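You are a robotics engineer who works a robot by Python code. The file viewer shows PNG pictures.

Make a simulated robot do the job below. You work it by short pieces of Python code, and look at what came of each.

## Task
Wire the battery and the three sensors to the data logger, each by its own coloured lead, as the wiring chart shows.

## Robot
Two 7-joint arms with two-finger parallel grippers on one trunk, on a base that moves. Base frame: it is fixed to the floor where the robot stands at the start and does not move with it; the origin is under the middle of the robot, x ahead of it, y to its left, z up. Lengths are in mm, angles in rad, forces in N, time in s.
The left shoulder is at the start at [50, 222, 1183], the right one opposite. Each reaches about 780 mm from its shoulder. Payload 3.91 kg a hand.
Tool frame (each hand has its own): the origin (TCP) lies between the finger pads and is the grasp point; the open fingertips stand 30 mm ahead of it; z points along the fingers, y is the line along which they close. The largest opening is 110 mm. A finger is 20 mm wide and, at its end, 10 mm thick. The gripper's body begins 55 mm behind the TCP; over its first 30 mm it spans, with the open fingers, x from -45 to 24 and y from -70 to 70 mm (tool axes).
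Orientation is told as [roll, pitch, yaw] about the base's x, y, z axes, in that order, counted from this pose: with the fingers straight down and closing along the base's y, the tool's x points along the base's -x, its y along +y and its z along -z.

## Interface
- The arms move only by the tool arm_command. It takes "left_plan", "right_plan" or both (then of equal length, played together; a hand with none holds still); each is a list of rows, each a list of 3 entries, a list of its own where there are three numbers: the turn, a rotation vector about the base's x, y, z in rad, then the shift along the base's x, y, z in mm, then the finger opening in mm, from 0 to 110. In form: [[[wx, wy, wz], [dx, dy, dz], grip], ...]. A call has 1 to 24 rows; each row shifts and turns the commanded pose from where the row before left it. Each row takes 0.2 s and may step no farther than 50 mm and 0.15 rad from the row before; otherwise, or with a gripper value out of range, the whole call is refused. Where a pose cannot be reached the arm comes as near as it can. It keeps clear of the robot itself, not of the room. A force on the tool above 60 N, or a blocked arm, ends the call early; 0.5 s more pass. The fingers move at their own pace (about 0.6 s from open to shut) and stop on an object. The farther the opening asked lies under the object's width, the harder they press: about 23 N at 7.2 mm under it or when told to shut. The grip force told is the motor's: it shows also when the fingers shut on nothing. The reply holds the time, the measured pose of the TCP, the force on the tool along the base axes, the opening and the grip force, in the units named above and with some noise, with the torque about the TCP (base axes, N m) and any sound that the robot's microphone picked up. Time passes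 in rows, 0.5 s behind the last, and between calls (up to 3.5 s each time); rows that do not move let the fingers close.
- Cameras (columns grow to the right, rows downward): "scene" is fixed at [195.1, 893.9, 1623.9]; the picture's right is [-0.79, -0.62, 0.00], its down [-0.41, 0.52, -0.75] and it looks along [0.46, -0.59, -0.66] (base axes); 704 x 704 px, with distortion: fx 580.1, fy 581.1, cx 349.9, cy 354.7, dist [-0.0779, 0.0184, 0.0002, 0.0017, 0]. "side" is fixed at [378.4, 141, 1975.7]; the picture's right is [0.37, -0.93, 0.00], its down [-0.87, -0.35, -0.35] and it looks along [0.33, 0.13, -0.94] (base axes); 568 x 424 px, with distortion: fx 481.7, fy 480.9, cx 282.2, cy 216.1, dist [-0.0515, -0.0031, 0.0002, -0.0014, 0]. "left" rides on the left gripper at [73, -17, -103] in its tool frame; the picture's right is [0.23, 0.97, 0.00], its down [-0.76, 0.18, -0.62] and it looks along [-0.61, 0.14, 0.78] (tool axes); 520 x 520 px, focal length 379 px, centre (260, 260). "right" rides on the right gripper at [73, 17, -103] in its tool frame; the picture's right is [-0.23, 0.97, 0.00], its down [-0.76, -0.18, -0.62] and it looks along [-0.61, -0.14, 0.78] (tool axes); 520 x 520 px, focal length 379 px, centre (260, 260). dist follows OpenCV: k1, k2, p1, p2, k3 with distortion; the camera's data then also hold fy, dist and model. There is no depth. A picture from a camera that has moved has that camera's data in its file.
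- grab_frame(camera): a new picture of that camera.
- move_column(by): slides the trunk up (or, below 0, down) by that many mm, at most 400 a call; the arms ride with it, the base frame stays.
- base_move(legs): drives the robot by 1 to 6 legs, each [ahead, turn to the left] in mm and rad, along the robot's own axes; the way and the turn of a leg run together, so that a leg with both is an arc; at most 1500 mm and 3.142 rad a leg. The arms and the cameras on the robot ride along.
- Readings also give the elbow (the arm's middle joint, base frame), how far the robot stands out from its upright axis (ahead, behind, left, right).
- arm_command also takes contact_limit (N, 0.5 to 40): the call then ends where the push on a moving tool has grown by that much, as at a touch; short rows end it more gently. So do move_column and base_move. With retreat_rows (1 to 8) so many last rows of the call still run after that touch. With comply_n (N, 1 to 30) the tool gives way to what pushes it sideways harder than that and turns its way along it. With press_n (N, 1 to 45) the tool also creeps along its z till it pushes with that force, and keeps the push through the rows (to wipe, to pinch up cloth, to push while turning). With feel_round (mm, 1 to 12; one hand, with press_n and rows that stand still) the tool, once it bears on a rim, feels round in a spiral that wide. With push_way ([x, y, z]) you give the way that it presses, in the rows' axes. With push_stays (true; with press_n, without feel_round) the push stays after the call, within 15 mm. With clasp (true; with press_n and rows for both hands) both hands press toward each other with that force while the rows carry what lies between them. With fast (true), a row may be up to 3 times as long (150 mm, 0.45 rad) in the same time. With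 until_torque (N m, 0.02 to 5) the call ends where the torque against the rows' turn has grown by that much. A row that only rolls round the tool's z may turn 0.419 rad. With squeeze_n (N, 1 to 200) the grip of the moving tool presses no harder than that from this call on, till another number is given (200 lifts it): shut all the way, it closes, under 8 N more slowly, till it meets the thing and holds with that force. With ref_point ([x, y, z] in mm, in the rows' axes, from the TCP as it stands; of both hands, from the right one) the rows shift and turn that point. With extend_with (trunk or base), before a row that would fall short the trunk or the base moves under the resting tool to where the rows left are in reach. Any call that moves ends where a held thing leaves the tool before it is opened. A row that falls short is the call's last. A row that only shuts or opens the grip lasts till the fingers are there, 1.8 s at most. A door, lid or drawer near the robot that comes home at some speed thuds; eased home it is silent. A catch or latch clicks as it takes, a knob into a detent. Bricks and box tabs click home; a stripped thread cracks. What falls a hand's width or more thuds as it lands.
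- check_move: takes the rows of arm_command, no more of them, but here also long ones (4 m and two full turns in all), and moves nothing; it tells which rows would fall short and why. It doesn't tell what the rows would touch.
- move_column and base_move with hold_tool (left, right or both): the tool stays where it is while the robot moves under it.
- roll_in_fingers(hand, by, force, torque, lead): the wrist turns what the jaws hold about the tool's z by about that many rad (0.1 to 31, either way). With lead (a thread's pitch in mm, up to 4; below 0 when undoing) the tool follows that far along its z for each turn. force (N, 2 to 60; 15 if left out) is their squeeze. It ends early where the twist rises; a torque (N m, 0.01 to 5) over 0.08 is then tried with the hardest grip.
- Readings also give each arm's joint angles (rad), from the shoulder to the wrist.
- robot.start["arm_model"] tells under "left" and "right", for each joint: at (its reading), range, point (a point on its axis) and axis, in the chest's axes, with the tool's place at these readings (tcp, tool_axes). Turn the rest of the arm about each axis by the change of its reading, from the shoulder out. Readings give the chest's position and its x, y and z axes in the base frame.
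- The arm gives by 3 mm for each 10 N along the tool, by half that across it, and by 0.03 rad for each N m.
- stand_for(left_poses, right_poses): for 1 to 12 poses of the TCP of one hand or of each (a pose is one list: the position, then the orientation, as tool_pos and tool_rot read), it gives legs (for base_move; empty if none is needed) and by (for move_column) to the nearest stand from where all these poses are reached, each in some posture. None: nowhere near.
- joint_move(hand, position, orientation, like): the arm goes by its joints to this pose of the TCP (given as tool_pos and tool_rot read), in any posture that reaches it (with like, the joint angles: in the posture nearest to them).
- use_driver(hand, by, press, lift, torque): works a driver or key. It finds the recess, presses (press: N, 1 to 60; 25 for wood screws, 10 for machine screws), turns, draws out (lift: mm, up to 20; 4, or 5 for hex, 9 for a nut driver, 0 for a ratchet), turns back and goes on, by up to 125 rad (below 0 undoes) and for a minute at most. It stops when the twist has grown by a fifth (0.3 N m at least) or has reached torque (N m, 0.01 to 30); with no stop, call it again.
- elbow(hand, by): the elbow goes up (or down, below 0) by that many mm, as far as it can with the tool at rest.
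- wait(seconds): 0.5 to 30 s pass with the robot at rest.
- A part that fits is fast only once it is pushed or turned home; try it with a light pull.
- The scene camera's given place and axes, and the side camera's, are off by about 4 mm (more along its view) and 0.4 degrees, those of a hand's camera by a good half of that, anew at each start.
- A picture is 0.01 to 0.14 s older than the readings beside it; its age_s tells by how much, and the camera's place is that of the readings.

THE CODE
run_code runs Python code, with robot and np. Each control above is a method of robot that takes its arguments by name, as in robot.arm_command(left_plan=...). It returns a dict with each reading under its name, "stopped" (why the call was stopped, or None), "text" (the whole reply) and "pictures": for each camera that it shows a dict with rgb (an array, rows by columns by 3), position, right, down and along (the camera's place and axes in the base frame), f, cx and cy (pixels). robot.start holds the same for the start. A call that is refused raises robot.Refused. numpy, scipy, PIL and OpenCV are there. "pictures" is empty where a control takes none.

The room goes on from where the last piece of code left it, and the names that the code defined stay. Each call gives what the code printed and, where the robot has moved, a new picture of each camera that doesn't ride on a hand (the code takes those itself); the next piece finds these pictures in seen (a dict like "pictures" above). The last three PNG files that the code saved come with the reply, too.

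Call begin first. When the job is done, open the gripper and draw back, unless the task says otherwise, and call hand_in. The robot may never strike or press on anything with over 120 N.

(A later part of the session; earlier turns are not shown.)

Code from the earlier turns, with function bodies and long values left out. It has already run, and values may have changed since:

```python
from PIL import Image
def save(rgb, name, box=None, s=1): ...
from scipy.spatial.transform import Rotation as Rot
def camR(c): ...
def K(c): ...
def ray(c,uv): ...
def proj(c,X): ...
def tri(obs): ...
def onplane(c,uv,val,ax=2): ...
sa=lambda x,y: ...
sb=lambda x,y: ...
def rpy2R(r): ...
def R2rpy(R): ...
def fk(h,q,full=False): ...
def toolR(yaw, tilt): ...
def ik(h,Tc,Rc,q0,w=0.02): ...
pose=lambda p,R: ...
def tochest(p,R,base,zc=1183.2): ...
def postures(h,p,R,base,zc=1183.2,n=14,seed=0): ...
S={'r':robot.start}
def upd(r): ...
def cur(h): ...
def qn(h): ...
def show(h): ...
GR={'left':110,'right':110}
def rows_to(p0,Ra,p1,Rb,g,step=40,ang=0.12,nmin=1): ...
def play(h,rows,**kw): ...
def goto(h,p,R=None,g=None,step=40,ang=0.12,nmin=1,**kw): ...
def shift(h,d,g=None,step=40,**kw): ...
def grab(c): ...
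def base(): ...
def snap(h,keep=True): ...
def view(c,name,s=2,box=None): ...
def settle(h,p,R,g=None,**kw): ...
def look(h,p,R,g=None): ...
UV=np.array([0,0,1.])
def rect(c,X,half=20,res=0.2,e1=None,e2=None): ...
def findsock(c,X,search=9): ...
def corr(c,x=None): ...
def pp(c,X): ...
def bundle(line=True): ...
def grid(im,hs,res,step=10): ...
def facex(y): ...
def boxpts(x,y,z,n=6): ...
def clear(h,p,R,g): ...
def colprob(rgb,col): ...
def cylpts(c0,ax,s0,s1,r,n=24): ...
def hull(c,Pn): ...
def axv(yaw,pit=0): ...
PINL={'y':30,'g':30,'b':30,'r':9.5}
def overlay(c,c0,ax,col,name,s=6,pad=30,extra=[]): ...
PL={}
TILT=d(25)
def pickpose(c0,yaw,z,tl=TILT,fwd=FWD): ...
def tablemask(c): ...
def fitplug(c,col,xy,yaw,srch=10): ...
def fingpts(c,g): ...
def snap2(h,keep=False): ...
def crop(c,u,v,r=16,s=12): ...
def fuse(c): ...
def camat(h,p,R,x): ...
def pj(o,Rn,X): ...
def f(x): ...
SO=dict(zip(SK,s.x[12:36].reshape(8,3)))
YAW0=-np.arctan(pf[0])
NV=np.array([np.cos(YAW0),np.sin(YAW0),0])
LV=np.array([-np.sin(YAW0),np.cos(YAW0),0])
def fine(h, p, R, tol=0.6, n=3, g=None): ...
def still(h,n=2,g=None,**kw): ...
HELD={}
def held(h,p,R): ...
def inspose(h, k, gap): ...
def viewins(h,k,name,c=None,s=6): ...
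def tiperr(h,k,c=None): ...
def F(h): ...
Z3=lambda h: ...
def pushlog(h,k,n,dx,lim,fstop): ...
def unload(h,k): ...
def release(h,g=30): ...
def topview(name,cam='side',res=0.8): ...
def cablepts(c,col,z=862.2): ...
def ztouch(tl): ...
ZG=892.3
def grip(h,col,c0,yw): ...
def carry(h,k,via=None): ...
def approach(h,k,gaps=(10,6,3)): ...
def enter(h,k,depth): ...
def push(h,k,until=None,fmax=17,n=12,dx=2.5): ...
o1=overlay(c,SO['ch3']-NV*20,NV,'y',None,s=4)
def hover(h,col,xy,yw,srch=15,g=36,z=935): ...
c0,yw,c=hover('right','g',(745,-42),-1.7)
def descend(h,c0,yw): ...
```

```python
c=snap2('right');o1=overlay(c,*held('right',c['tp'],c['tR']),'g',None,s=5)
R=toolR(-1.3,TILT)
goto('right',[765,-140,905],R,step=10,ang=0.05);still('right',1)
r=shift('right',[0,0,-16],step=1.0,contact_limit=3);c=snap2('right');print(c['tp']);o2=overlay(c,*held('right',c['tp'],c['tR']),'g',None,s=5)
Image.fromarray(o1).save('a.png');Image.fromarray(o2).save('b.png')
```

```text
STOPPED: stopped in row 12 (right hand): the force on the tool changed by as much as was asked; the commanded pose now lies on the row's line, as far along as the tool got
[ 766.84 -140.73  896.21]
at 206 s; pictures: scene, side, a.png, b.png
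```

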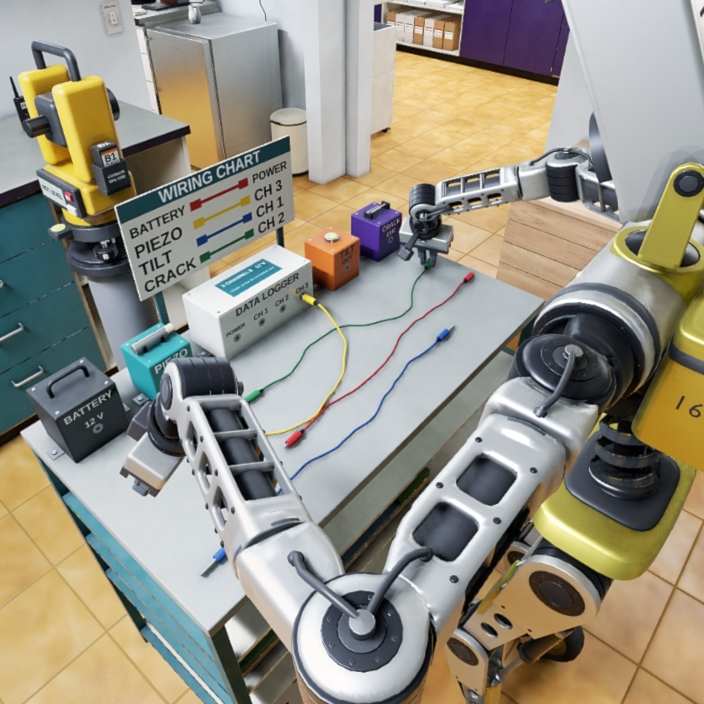

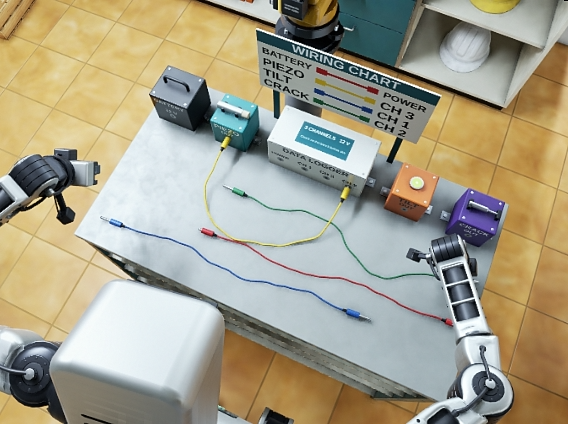

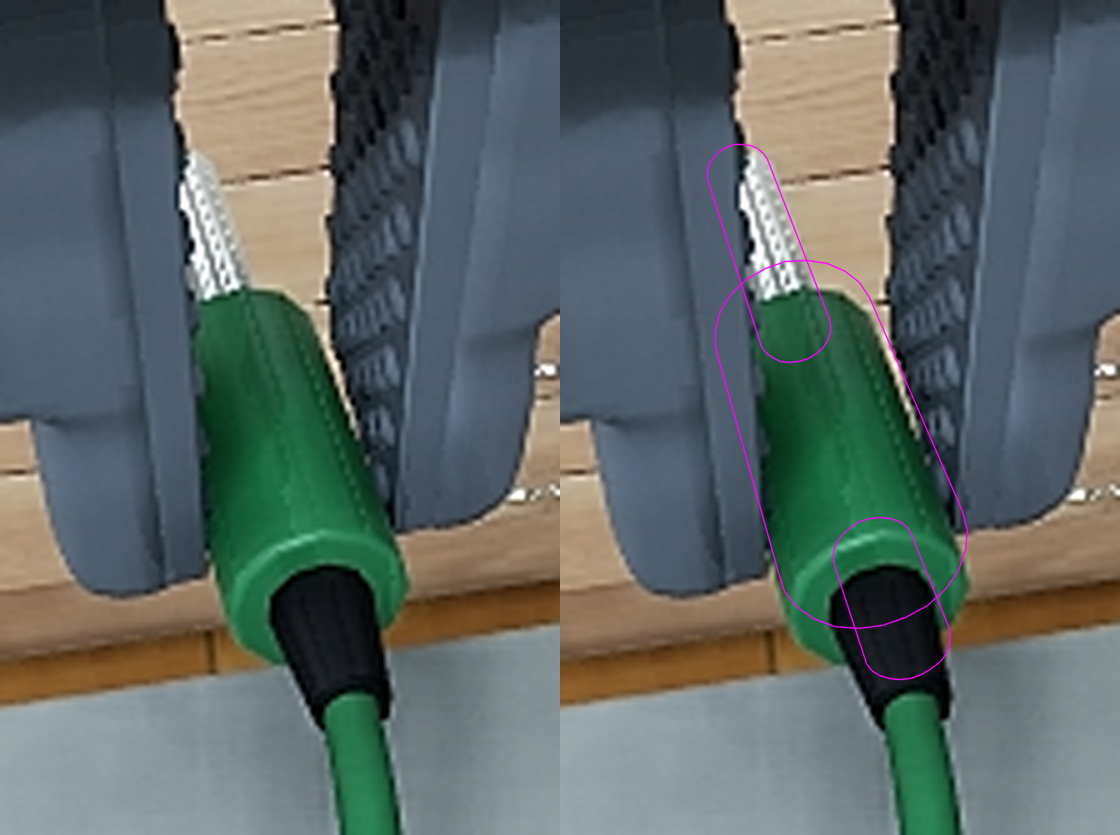

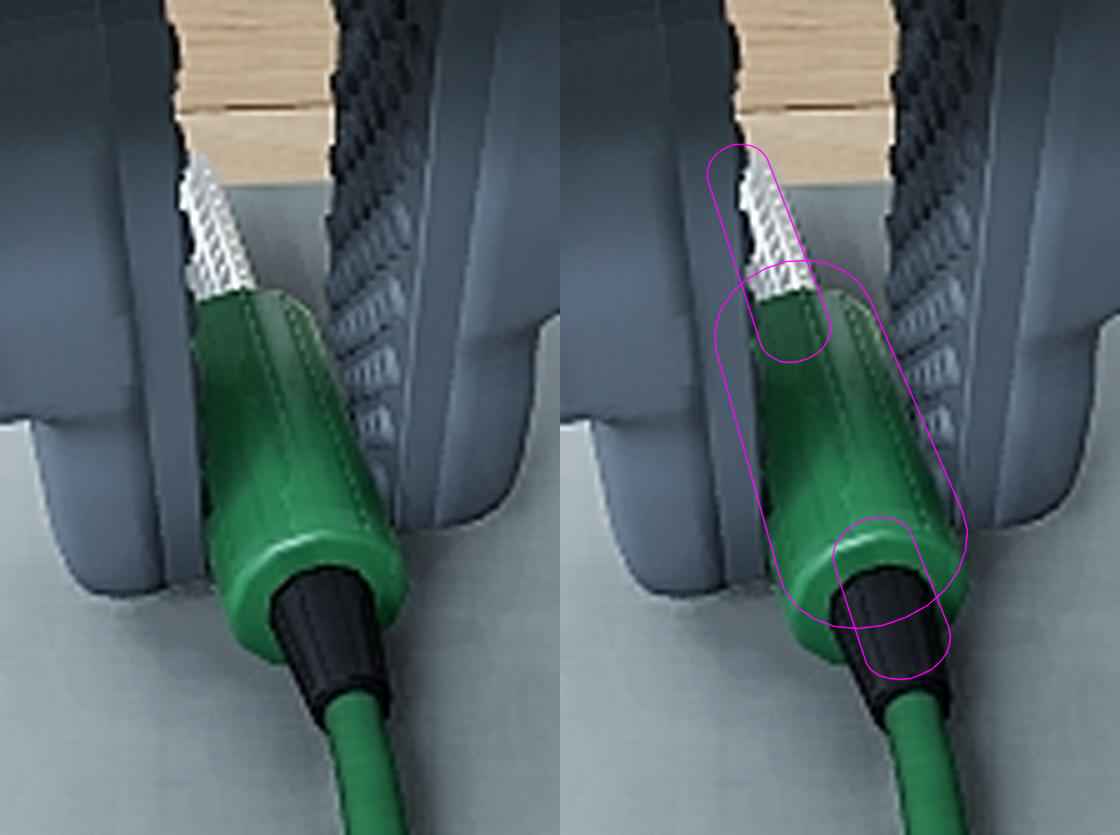

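```python
still('right',1,g=34);still('right',3);shift('right',[0,0,20],step=10);still('right',2)
c=snap2('right');c0,yw=fitplug(c,'g',(770,-152),-1.3,10);print(c0,yw);PL['gR']=(c0,yw)
def grip(h,col,c0,yw):
    c=snap2(h);c0,yw=fitplug(c,col,c0,yw,4)
    e=c['tR'].T@(c0-c['tp']);print('before grip: plug in tool',e,'yaw diff',round(yw-R2rpy(c['tR'])[2],3),'z',c['tp'][2],F(h))
    o0=overlay(c,c0,axv(yw),col,None,s=3,pad=22)
    still(h,2,g=18);still(h,1,g=0);still(h,4)
    c1=snap2(h);Rm=Rot.from_matrix([c['tR'],c1['tR']]).mean().as_matrix();pm=(c['tp']+c1['tp'])/2
    ct=Rm.T@(c0-pm);at=Rm.T@axv(R2rpy(Rm)[2]);ct[1]=0;at[1]=0;at/=np.linalg.norm(at)
    HELD[h]=dict(c=ct,a=at,col=col);print(HELD[h],S['r'][h+'_opening'],F(h),c1['tp'])
    o1=overlay(c1,*held(h,c1['tp'],c1['tR']),col,None,s=4,pad=15)
    shift(h,[0,0,6],step=2);shift(h,[0,0,32],step=8);still(h,1)
    c2=snap2(h);o2=overlay(c2,*held(h,c2['tp'],c2['tR']),col,None,s=4,pad=15)
    return hcat([o0,o1,o2])
def hcat(L):
    H=max(o.shape[0] for o in L);return np.hstack([np.pad(o,((0,H-o.shape[0]),(0,6),(0,0))) for o in L])
if descend('right',*PL['gR']):
    o=grip('right','g',*PL['gR']);Image.fromarray(o).save('a.png')
```

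```text
[ 754.52 -161.37  867.  ] -1.1762746975564542
STOPPED: stopped in row 11 (right hand): the force on the tool changed by as much as was asked; the commanded pose now lies on the row's line, as far along as the tool got
touch z 891.6168076878083
before grip: plug in tool [-0.17  1.37 28.03] yaw diff 0.003 z 892.2910922095614 [-0.11  0.3   0.7 ]
{'c': array([-0.18,  0.  , 28.01]), 'a': array([-0.9 ,  0.  ,  0.43]), 'col': 'g'} 13.1 [-0.89 -0.14 -0.2 ] [ 748.67 -151.17  892.24]
at 220 s; pictures: scene, side, a.png
```

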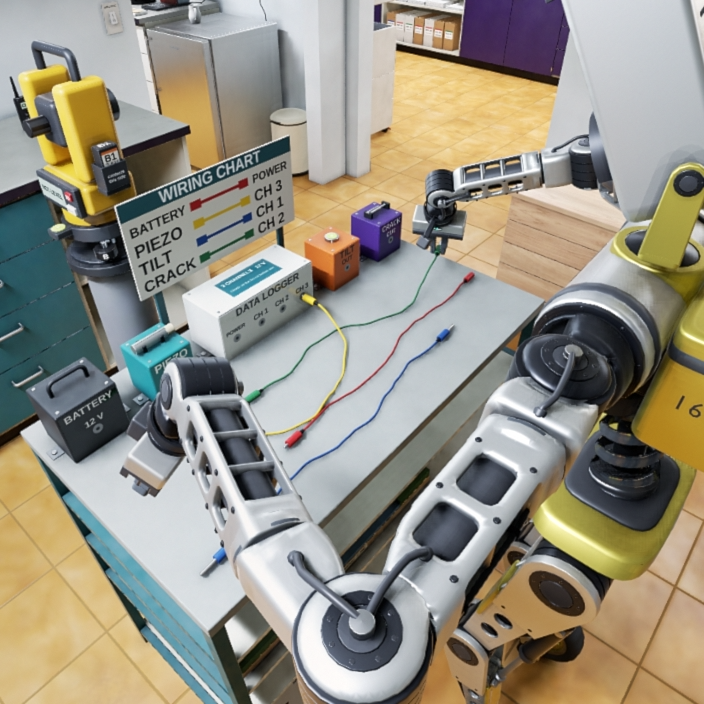

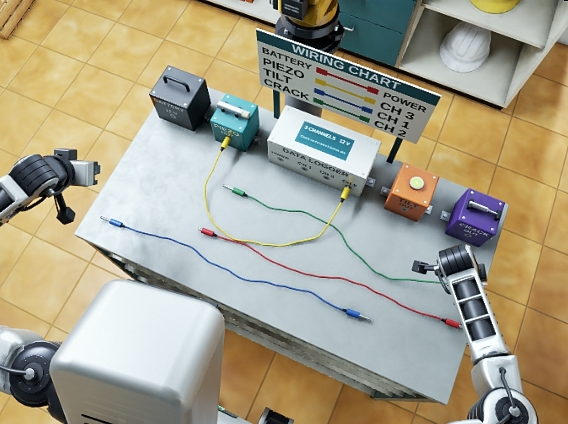

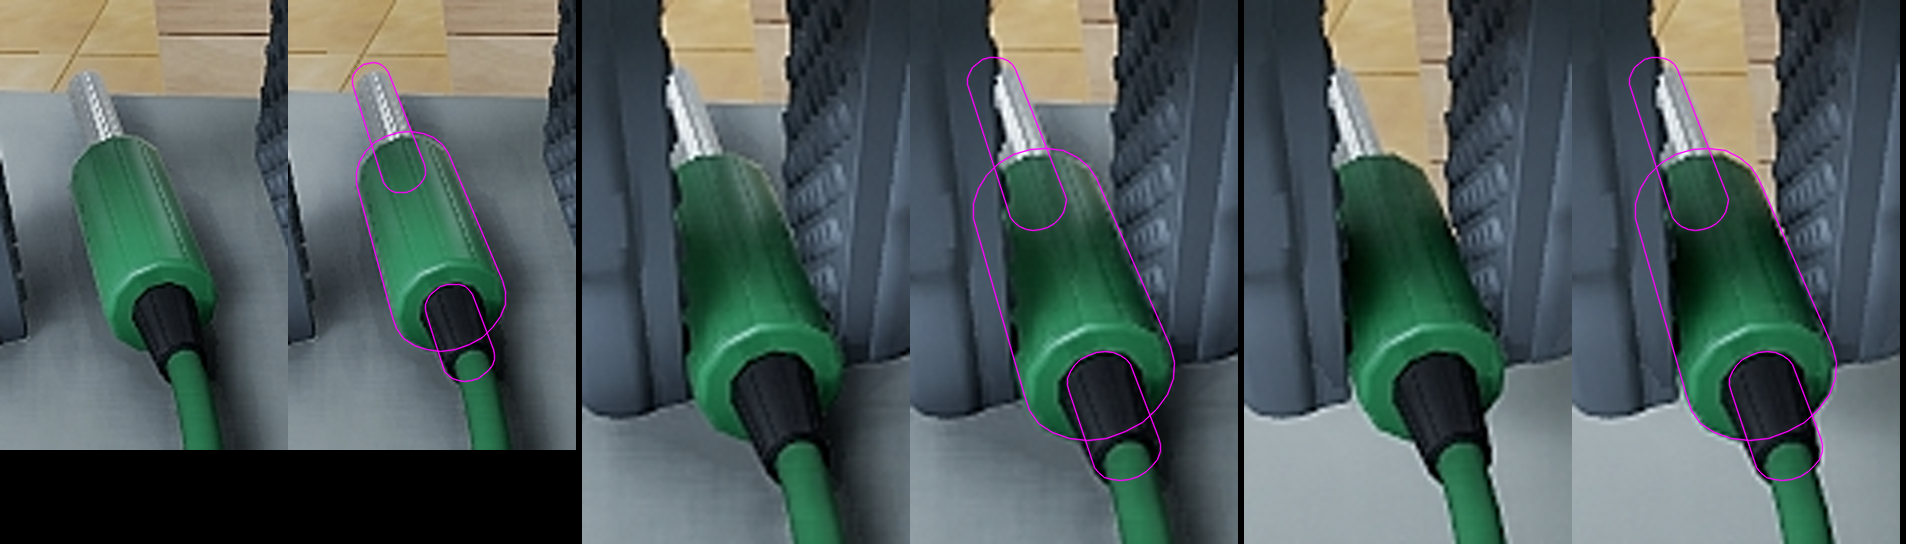

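```python
def chk(h,k):
    p,R=inspose(h,k,-PINL[HELD[h]['col']]-10);p0,Ra=cur(h)
    rows=rows_to(p0,Ra,p,R,GR[h],45,0.14);r=robot.check_move(**{h+'_plan':rows[:24]});print(len(rows),r['text'][:600])
    print(ik(h,*tochest(p,R,*base()),qn(h),w=1))
chk('right','crack')
carry('right','crack');c=viewins('right','crack','a.png',s=5)
```

```text
9 every row is in reach
(array([ 1.32,  0.68, -1.54,  0.86, -1.74,  0.91, -2.9 ]), np.float64(0.026010594456000943))
right t 224.8 pos [794.4, -131.5, 929.2] rot [0.005, -0.44, -0.044] F [0.2, 0.3, -0.7] M [0.01, -0.01, 0.0] open 13.1 gf 23.3 
   q [1.381, 0.894, -1.712, 1.25, -1.794, 0.855, -2.67] el [448.9, -196.5, 1187.2]
tip rel socket: depth -16.0 left -0.4 up -0.5 | axis yaw 0.003 pitch 0.000
at 225 s; pictures: scene, side, a.png
```

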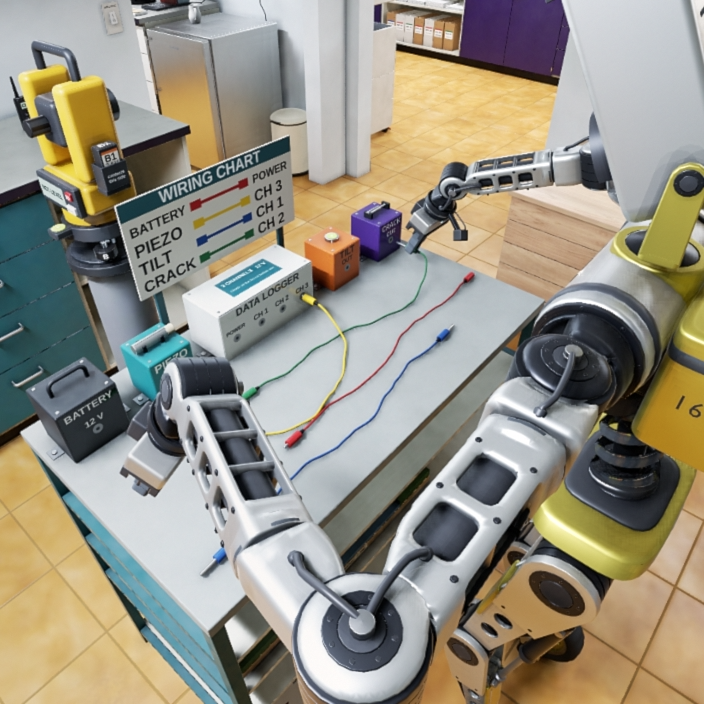

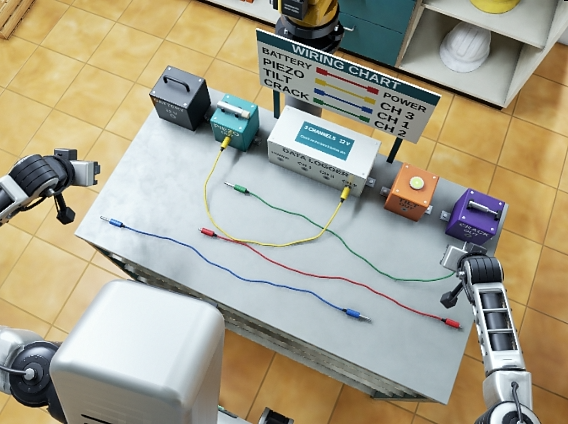

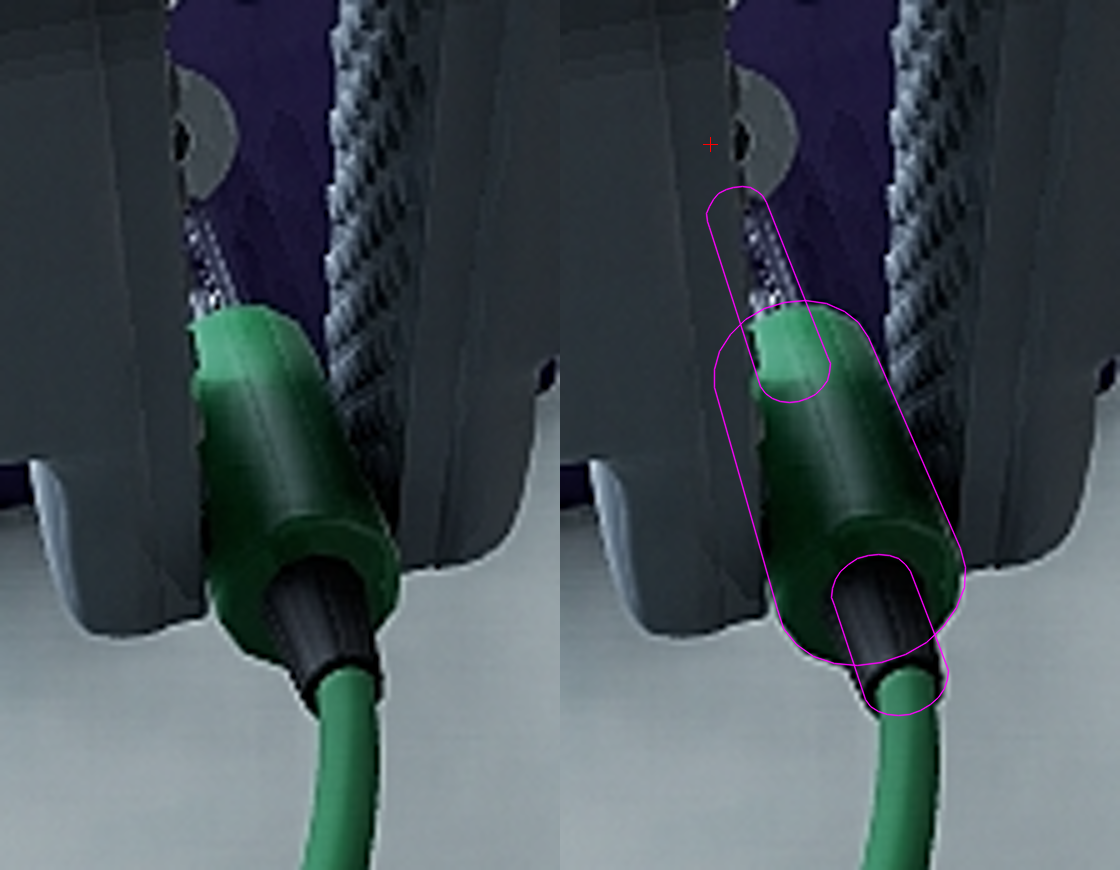

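```python
approach('right','crack')
sn=False
if enter('right','crack',17): sn=push('right','crack',fmax=19)
print('snap',sn);show('right');viewins('right','crack','a.png',s=5);
```

```text
gap 10 [-8.43  0.44 -1.15]
gap 6 [-8.2   0.43 -1.27]
gap 3 [-0.96 -0.55  0.66]
entered [14.79  0.64 -0.3 ] [-2.6  -0.02 -1.2 ]
[17.22 -0.17  0.  ] F [-3.07 -0.84 -1.  ] 13.1
[19.2   0.76  0.57] F [-6.54  0.71 -0.1 ] 13.1
[20.55  1.03  0.05] F [-9.72  0.27  0.2 ] 13.1
[23.5   0.31  0.35] F [-9.1 -0.2 -1. ] 13.1
[25.06 -0.43  0.56] F [-8.82  0.31 -1.1 ] 13.1
[27.77  0.02 -0.15] F [-8.78 -0.59  2.1 ] 13.1
  >> heard: snap
[30.44  0.11 -0.64] F [-9.28 -0.61  2.  ] 13.1
[31.61 -0.45 -0.31] F [-12.96   1.03   2.1 ] 13.1
[31.55 -0.02  0.07] F [-15.09   1.73   0.7 ] 13.1
snap True
right t 240.6 pos [843.1, -133.1, 930.8] rot [0.005, -0.425, -0.043] F [-15.0, 2.4, 0.7] M [0.05, 0.28, 0.05] open 13.1 gf 23.7 
   q [1.363, 0.696, -1.655, 0.894, -1.662, 0.89, -2.889] el [487.9, -153.2, 1179.8]
tip rel socket: depth 31.5 left -0.0 up 0.1 | axis yaw 0.003 pitch -0.015
at 241 s; pictures: scene, side, a.png
```

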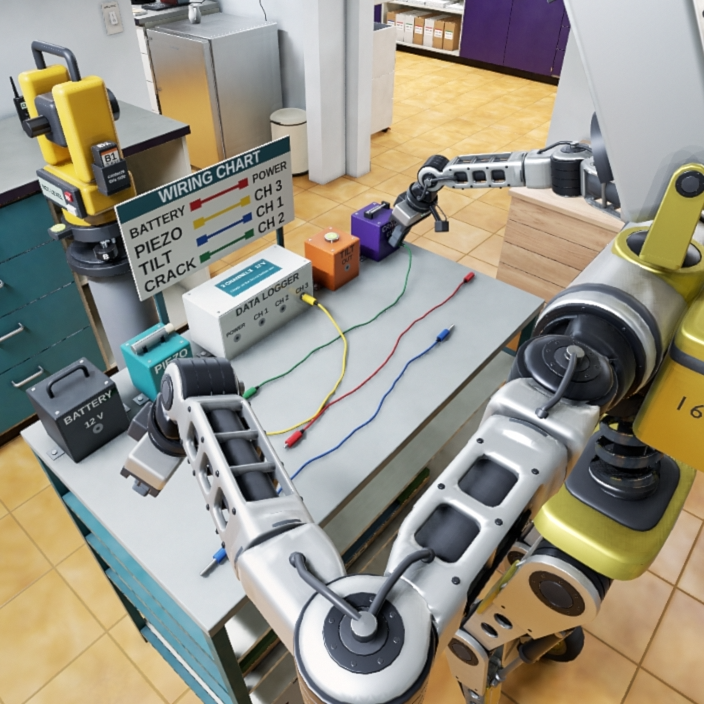

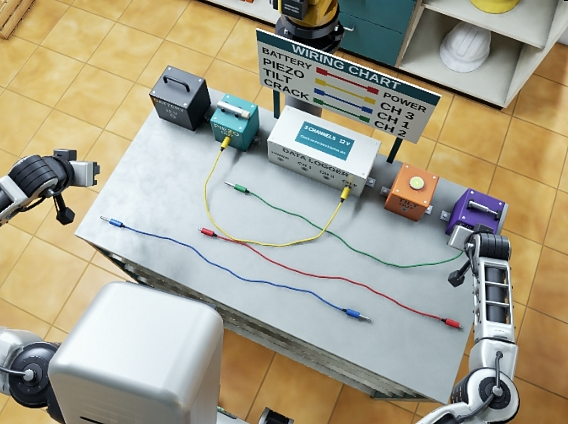

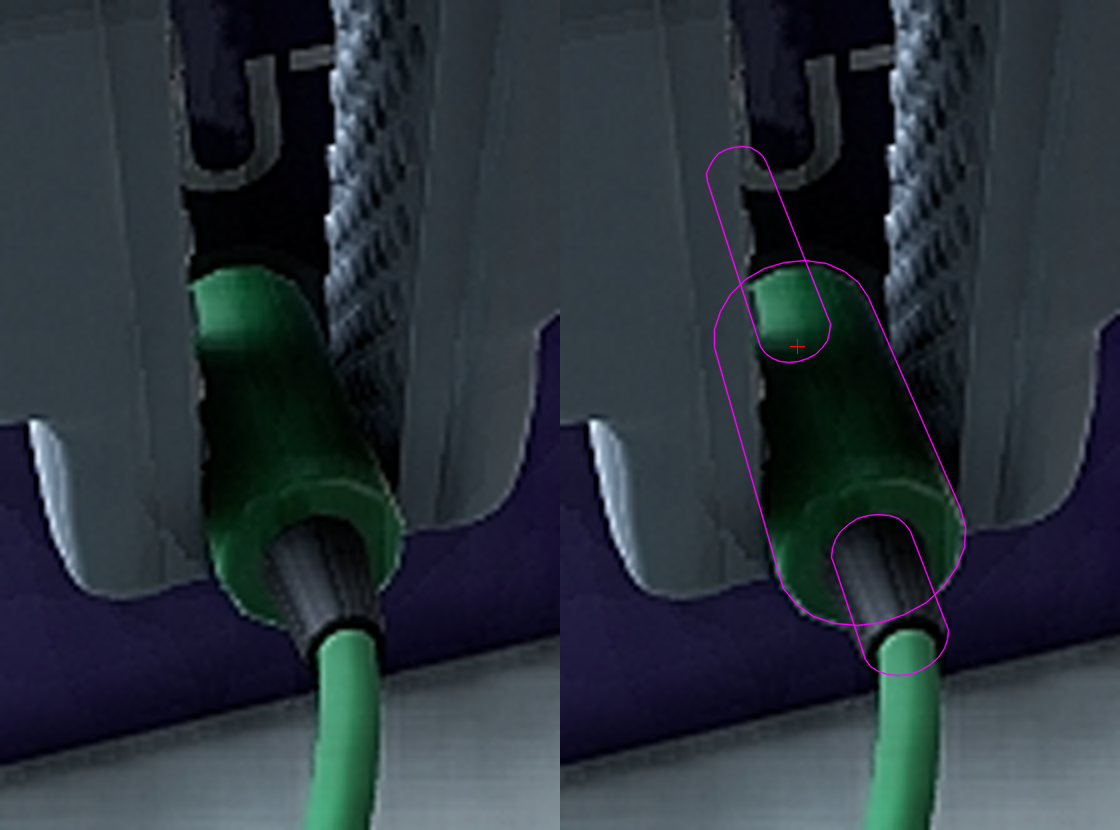

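```python
unload('right','crack');release('right');c=snap2('right');o1=overlay(c,SO['crack']-NV*15,NV,'g',None,s=4)
goto('right',[660,-150,1050],toolR(-0.6,TILT))
cs=topview('b.png')
Image.fromarray(o1).save('a.png')
p,R=pickpose(np.array([790,415,0.]),1.55,ZG);print(clear('left',p,R,36),ik('left',*tochest(p,R,*base()),qn('left'),w=1))
print(ik('left',*tochest(SO['ch2']+[-18,0,26],toolR(YAW0,TILT),*base()),qn('left'),w=1))
```

```text
unload [31.75 -0.22 -0.06] [-4.24  0.71 -1.5 ]
unload [31.78 -0.21 -0.06] [-4.38 -0.5  -1.1 ]
unload [31.79 -0.23 -0.06] [-3.75  0.93 -3.  ]
{'fing': (65.8, 0.9), 'body': (29.4, 72.0), 'cam': (59.3, 66.5)} (array([ 1.3 ,  0.15, -1.68,  0.78, -1.99,  1.57, -0.83]), np.float64(0.022780749697142794))
(array([ 1.35, -0.13, -1.66,  0.53, -1.94,  1.03, -2.34]), np.float64(0.05334264665709855))
at 248 s; pictures: scene, side, b.png, a.png
```

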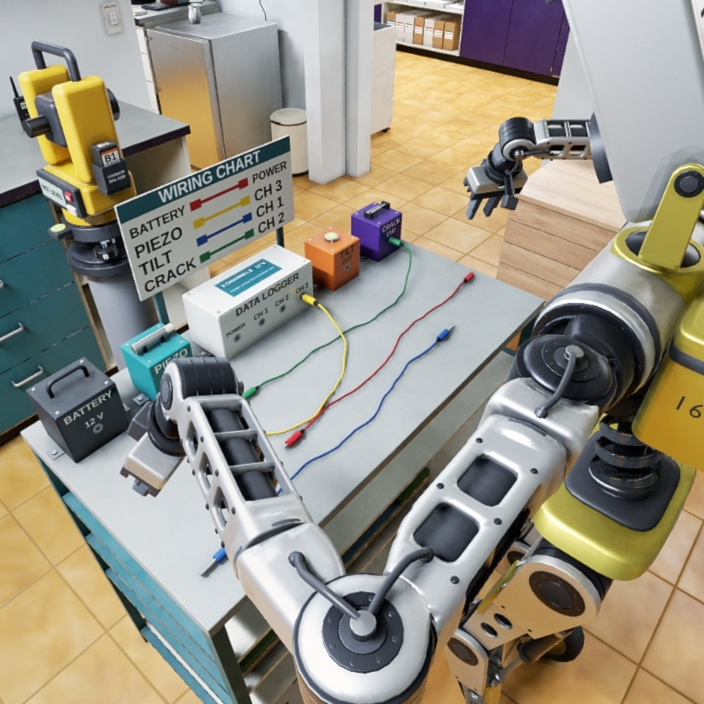

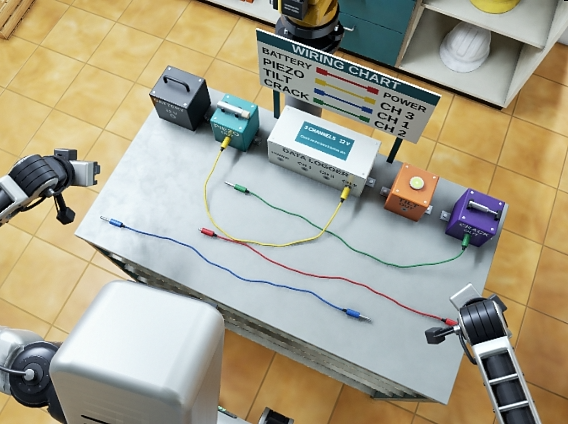

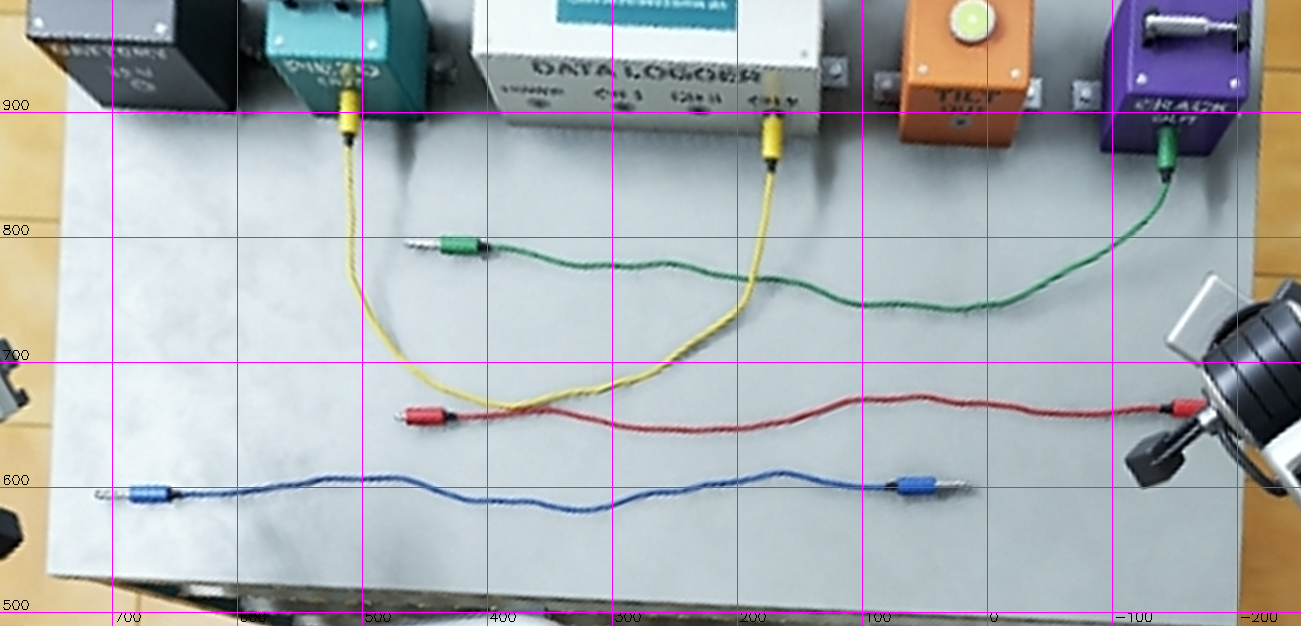

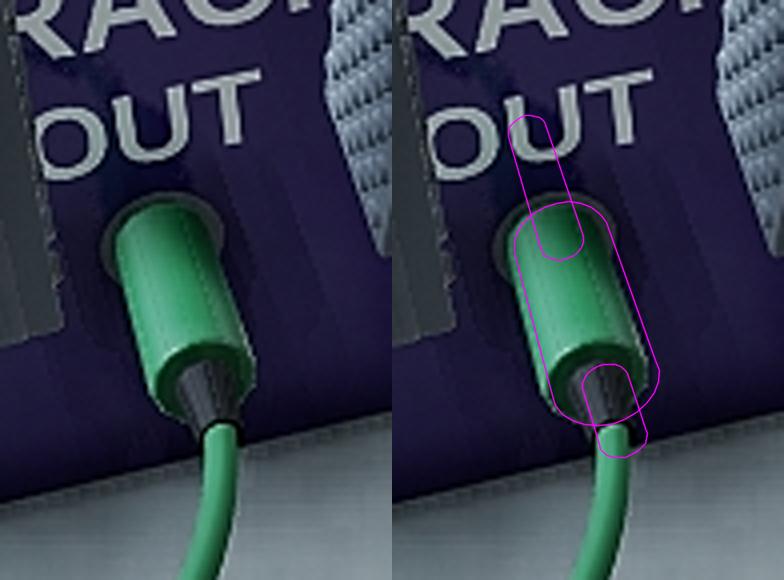

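```python
c0,yw,c=hover('left','g',(793,420),1.53);PL['gL']=(c0,yw);view(c,'b.png',1.5)
if descend('left',c0,yw):
    o=grip('left','g',c0,yw);Image.fromarray(o).save('a.png');chk('left','ch2')
```

```text
plug [794.78 422.57 867.  ] 1.534 {'fing': (62.0, 0.9), 'body': (26.6, 72.0), 'cam': (57.2, 66.5)} ik (array([ 1.32,  0.16, -1.67,  0.79, -2.  ,  1.57, -0.87]), np.float64(0.002157193292959864))
STOPPED: stopped in row 10 (left hand): the force on the tool changed by as much as was asked; the commanded pose now lies on the row's line, as far along as the tool got
touch z 891.3303244594642
before grip: plug in tool [-1.04  1.31 28.51] yaw diff 0.004 z 892.399488228052 [-1.3   0.04 -0.2 ]
{'c': array([-1.07,  0.  , 28.52]), 'a': array([-0.91,  0.  ,  0.42]), 'col': 'g'} 12.6 [-0.21  0.19 -0.6 ] [795.18 409.07 892.39]
12 every row is in reach
(array([ 1.37, -0.12, -1.65,  0.55, -1.95,  1.05, -2.34]), np.float64(0.0307307260775963))
at 263 s; pictures: scene, side, b.png, a.png
```

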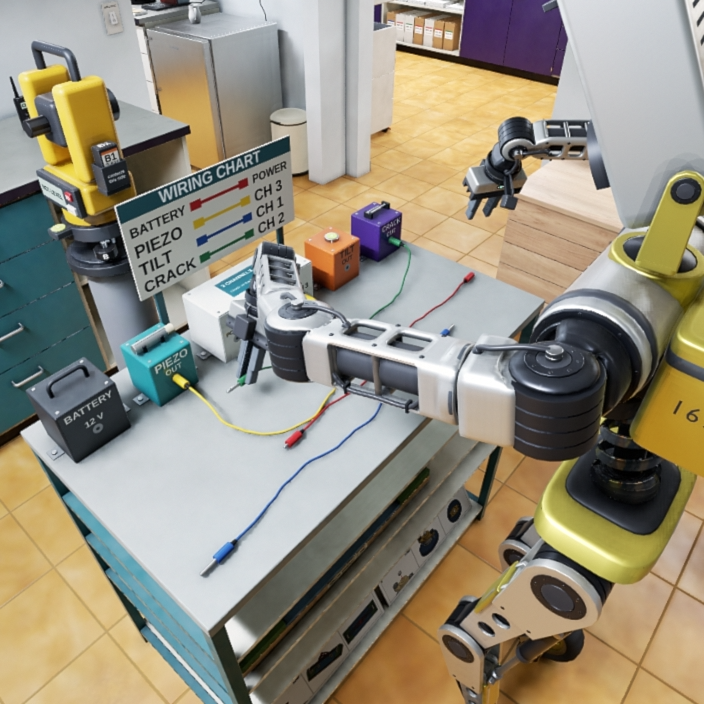

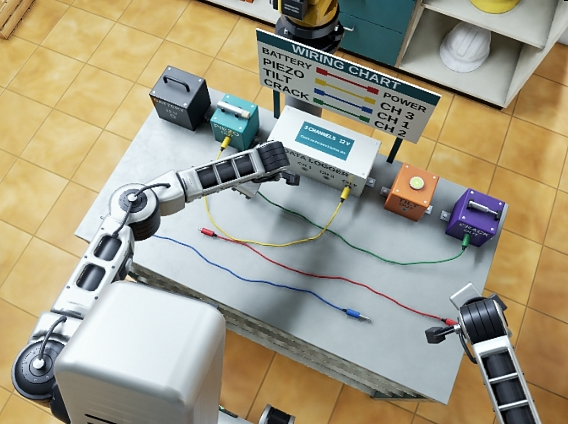

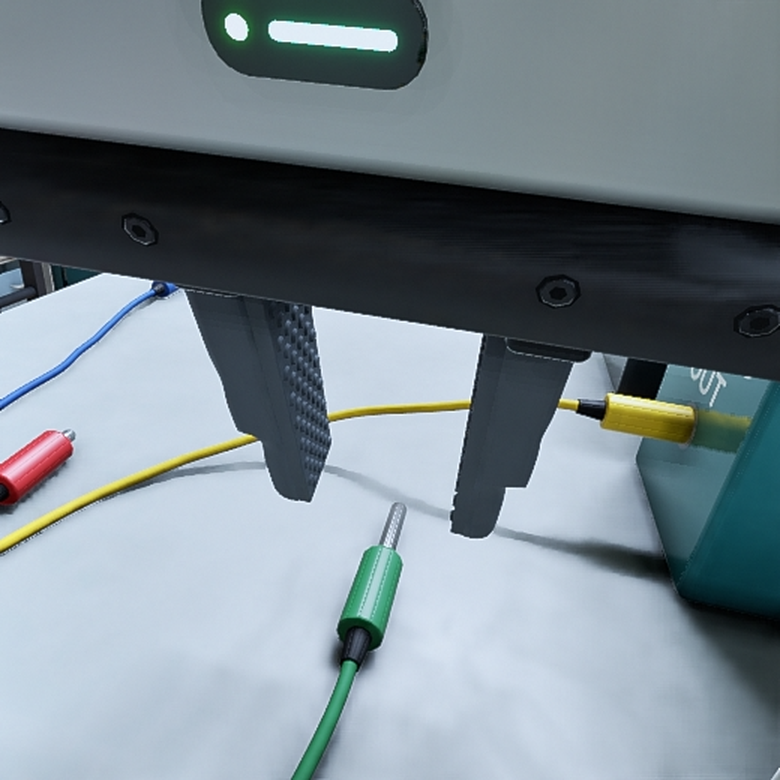

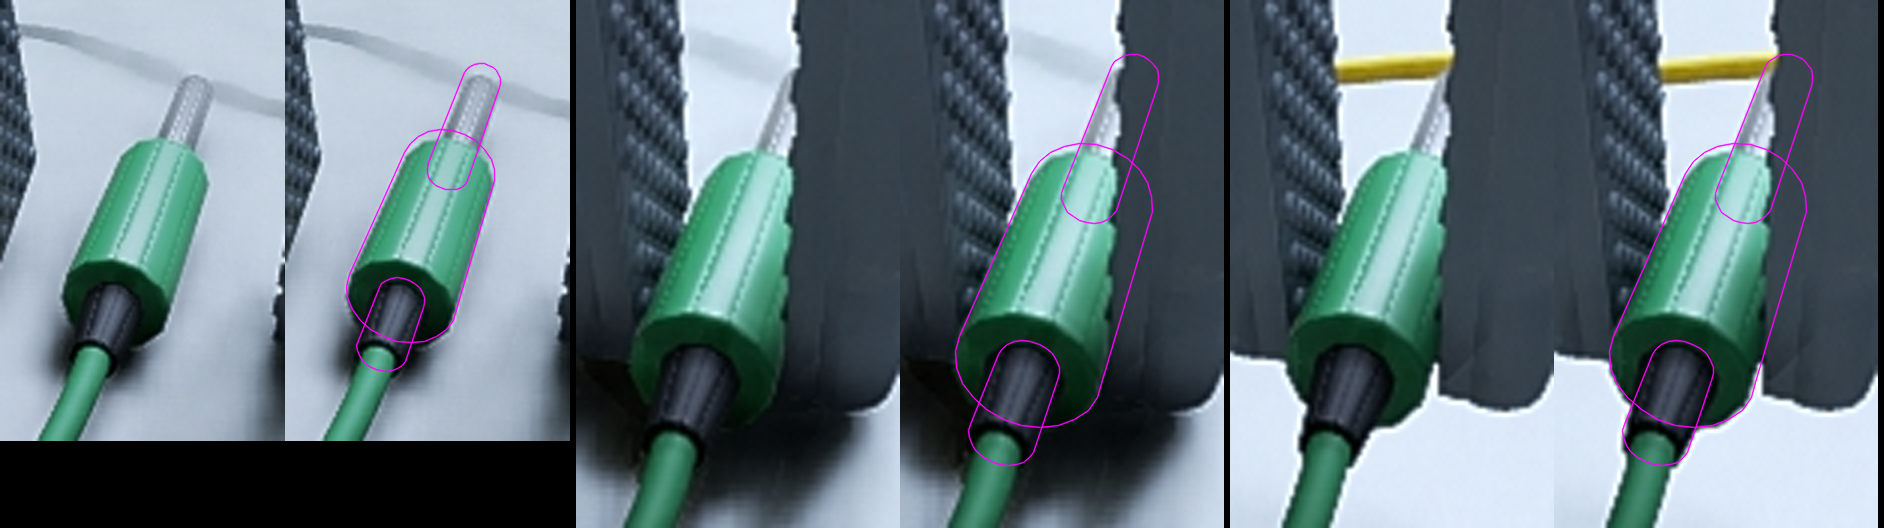

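```python
carry('left','ch2');c=viewins('left','ch2','a.png',s=5);view(c,'b.png',1.5)
```

```text
left t 269.9 pos [810.7, 233.3, 929.8] rot [-0.002, -0.44, -0.043] F [-1.1, 0.1, -0.7] M [0.0, -0.01, -0.02] open 12.6 gf 23.7 
   q [1.417, 0.087, -1.756, 1.068, -2.021, 1.108, -2.0] el [570.9, 467.9, 1174.0]
tip rel socket: depth -14.7 left 2.6 up -0.0 | axis yaw -0.001 pitch 0.002
at 270 s; pictures: scene, side, a.png, b.png
```

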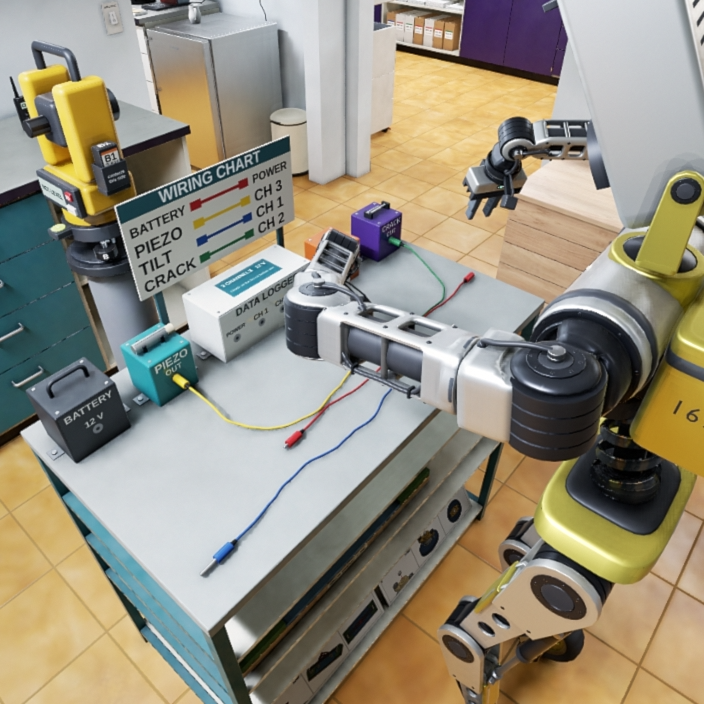

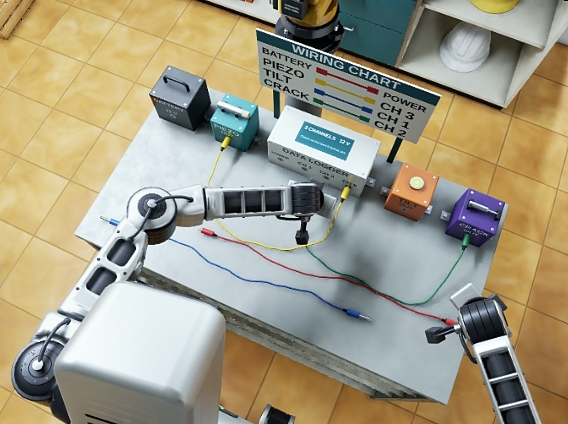

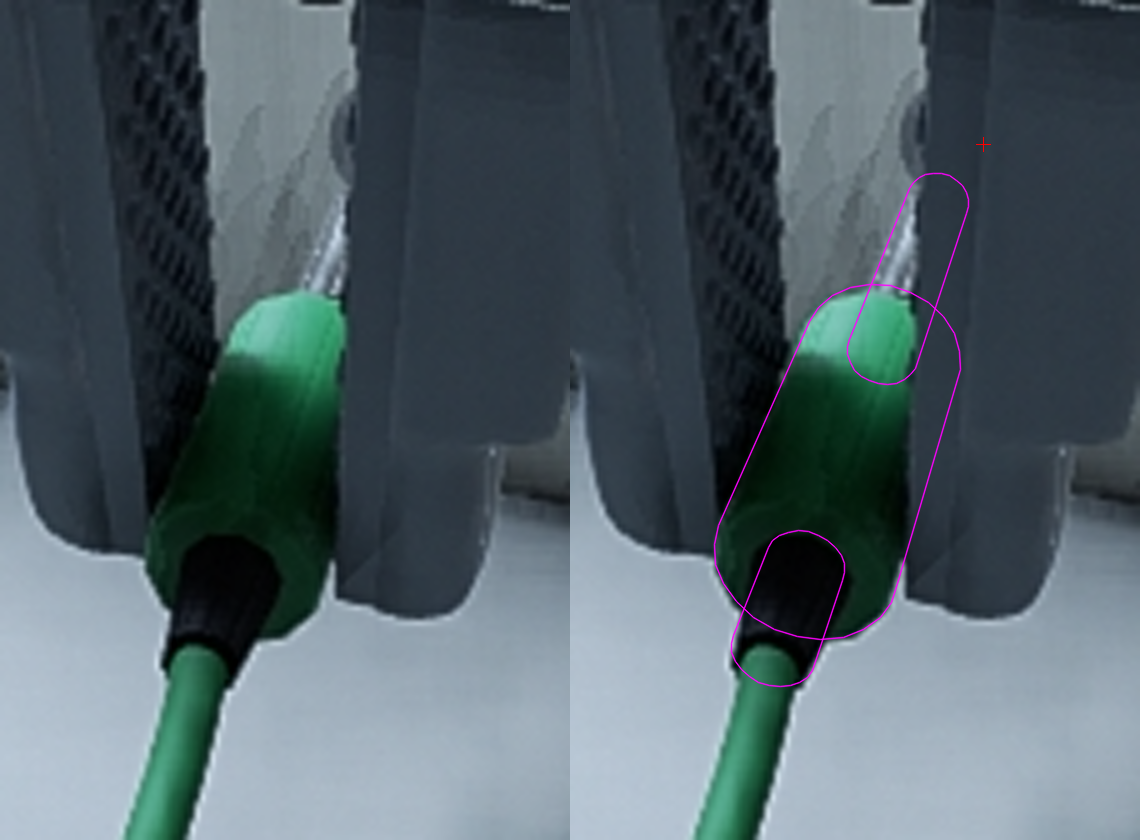

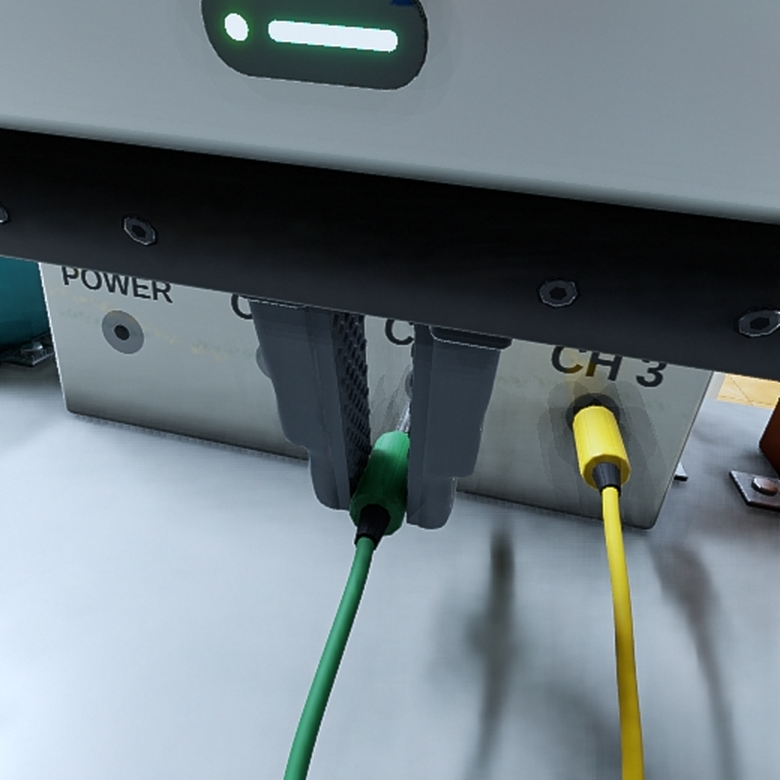

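```python
HELD['left']['c']=HELD['left']['c']-HELD['left']['a']*1.0
def approach(h,k,gaps=(11,7,4)):
    for gp in gaps:
        e=tiperr(h,k);dv=NV*min(4.5,max(2.0,-gp-e[0]))-LV*e[1]*.6-UV*e[2]*.6
        if e[0]>-4:break
        r=play(h,[[[0,0,0],(dv/3).tolist(),GR[h]]]*3+[Z3(h)])
        print('gap',gp,tiperr(h,k))
approach('left','ch2')
if enter('left','ch2',16): push('left','ch2',until=20.5,fmax=11,dx=2)
show('left');viewins('left','ch2','a.png',s=5);
```

```text
gap 11 [-11.58   1.13   0.06]
gap 7 [-6.2  -0.78  0.96]
gap 4 [-4.63 -0.7  -0.3 ]
STOPPED: stopped in row 21 (left hand): the force on the tool changed by as much as was asked; the commanded pose now lies on the row's line, as far along as the tool got
entered [14.83 -1.   -0.31] [ 1.08 -1.85  0.1 ]
[13.96 -0.48  0.05] F [-1.24 -1.46  0.9 ] 12.6
[16.08 -0.68 -0.38] F [-3.14 -1.44  0.  ] 12.6
[17.29 -0.2   0.56] F [-3.57 -0.76 -0.3 ] 12.6
[19.64 -0.28 -0.36] F [-5.92 -1.86 -0.2 ] 12.6
[18.99 -0.19  0.22] F [-8.19 -0.36  1.3 ] 12.6
[20.55 -0.15 -0.33] F [-10.77  -0.88   1.1 ] 12.6
left t 283.4 pos [847.3, 229.7, 930.6] rot [-0.004, -0.428, -0.042] F [-10.8, -0.4, 1.1] M [-0.02, 0.14, 0.0] open 12.6 gf 23.0 
   q [1.391, -0.04, -1.716, 0.744, -1.936, 1.061, -2.22] el [565.8, 430.1, 1168.1]
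tip rel socket: depth 20.6 left -0.2 up -0.3 | axis yaw 0.000 pitch -0.008
at 283 s; pictures: scene, side, a.png
```

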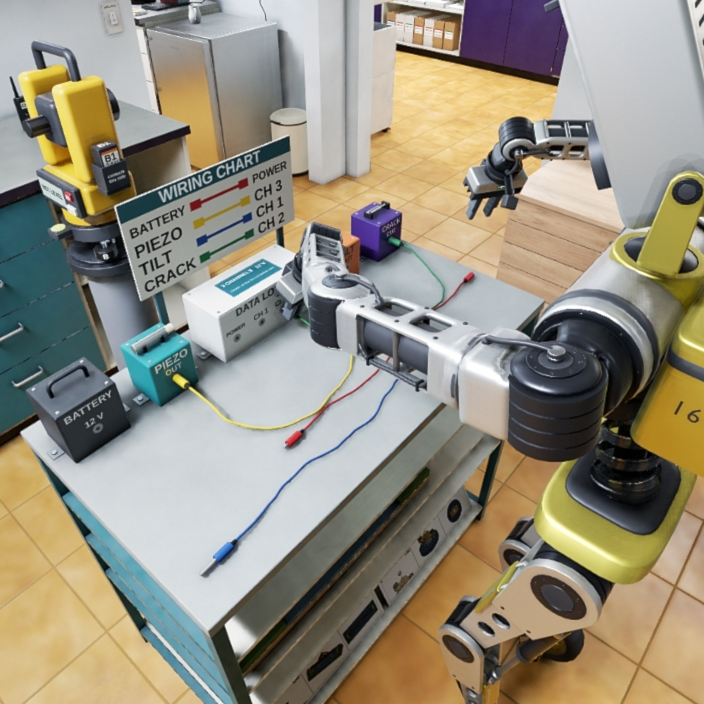

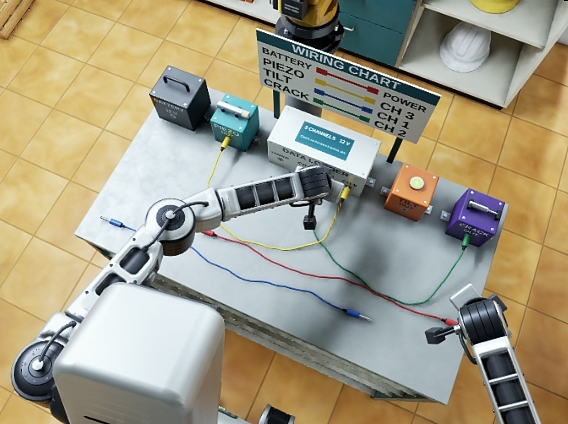

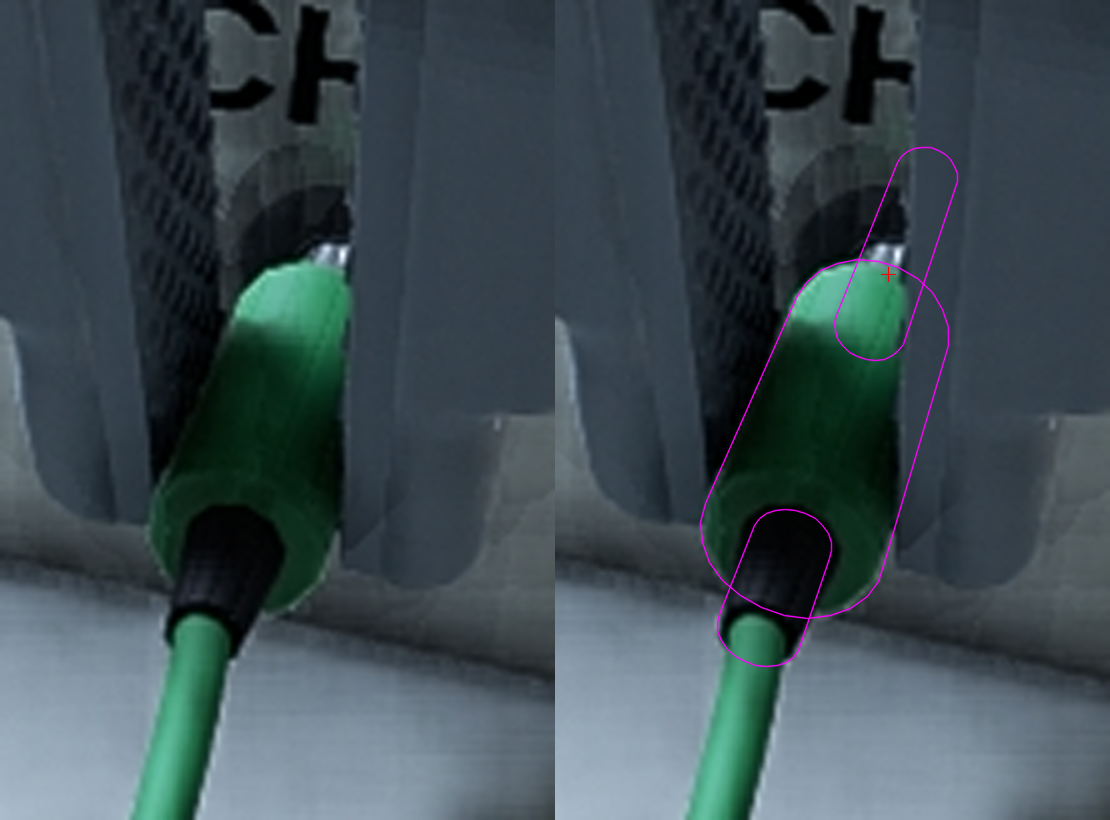

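```python
push('left','ch2',until=22.5,fmax=13,dx=1.5,n=3)
unload('left','ch2');release('left');c=snap2('left');o1=overlay(c,SO['ch2']-NV*21,NV,'g',None,s=4);Image.fromarray(o1).save('a.png')
goto('left',[700,450,1020],toolR(0.5,TILT));goto('left',[640,720,1050],toolR(0.8,TILT))
topview('b.png');
```

```text
[23.    0.54 -0.83] F [-9.61  0.07  0.7 ] 12.6
unload [22.31  0.37 -0.93] [-2.97 -0.83  0.3 ]
at 292 s; pictures: scene, side, a.png, b.png
```

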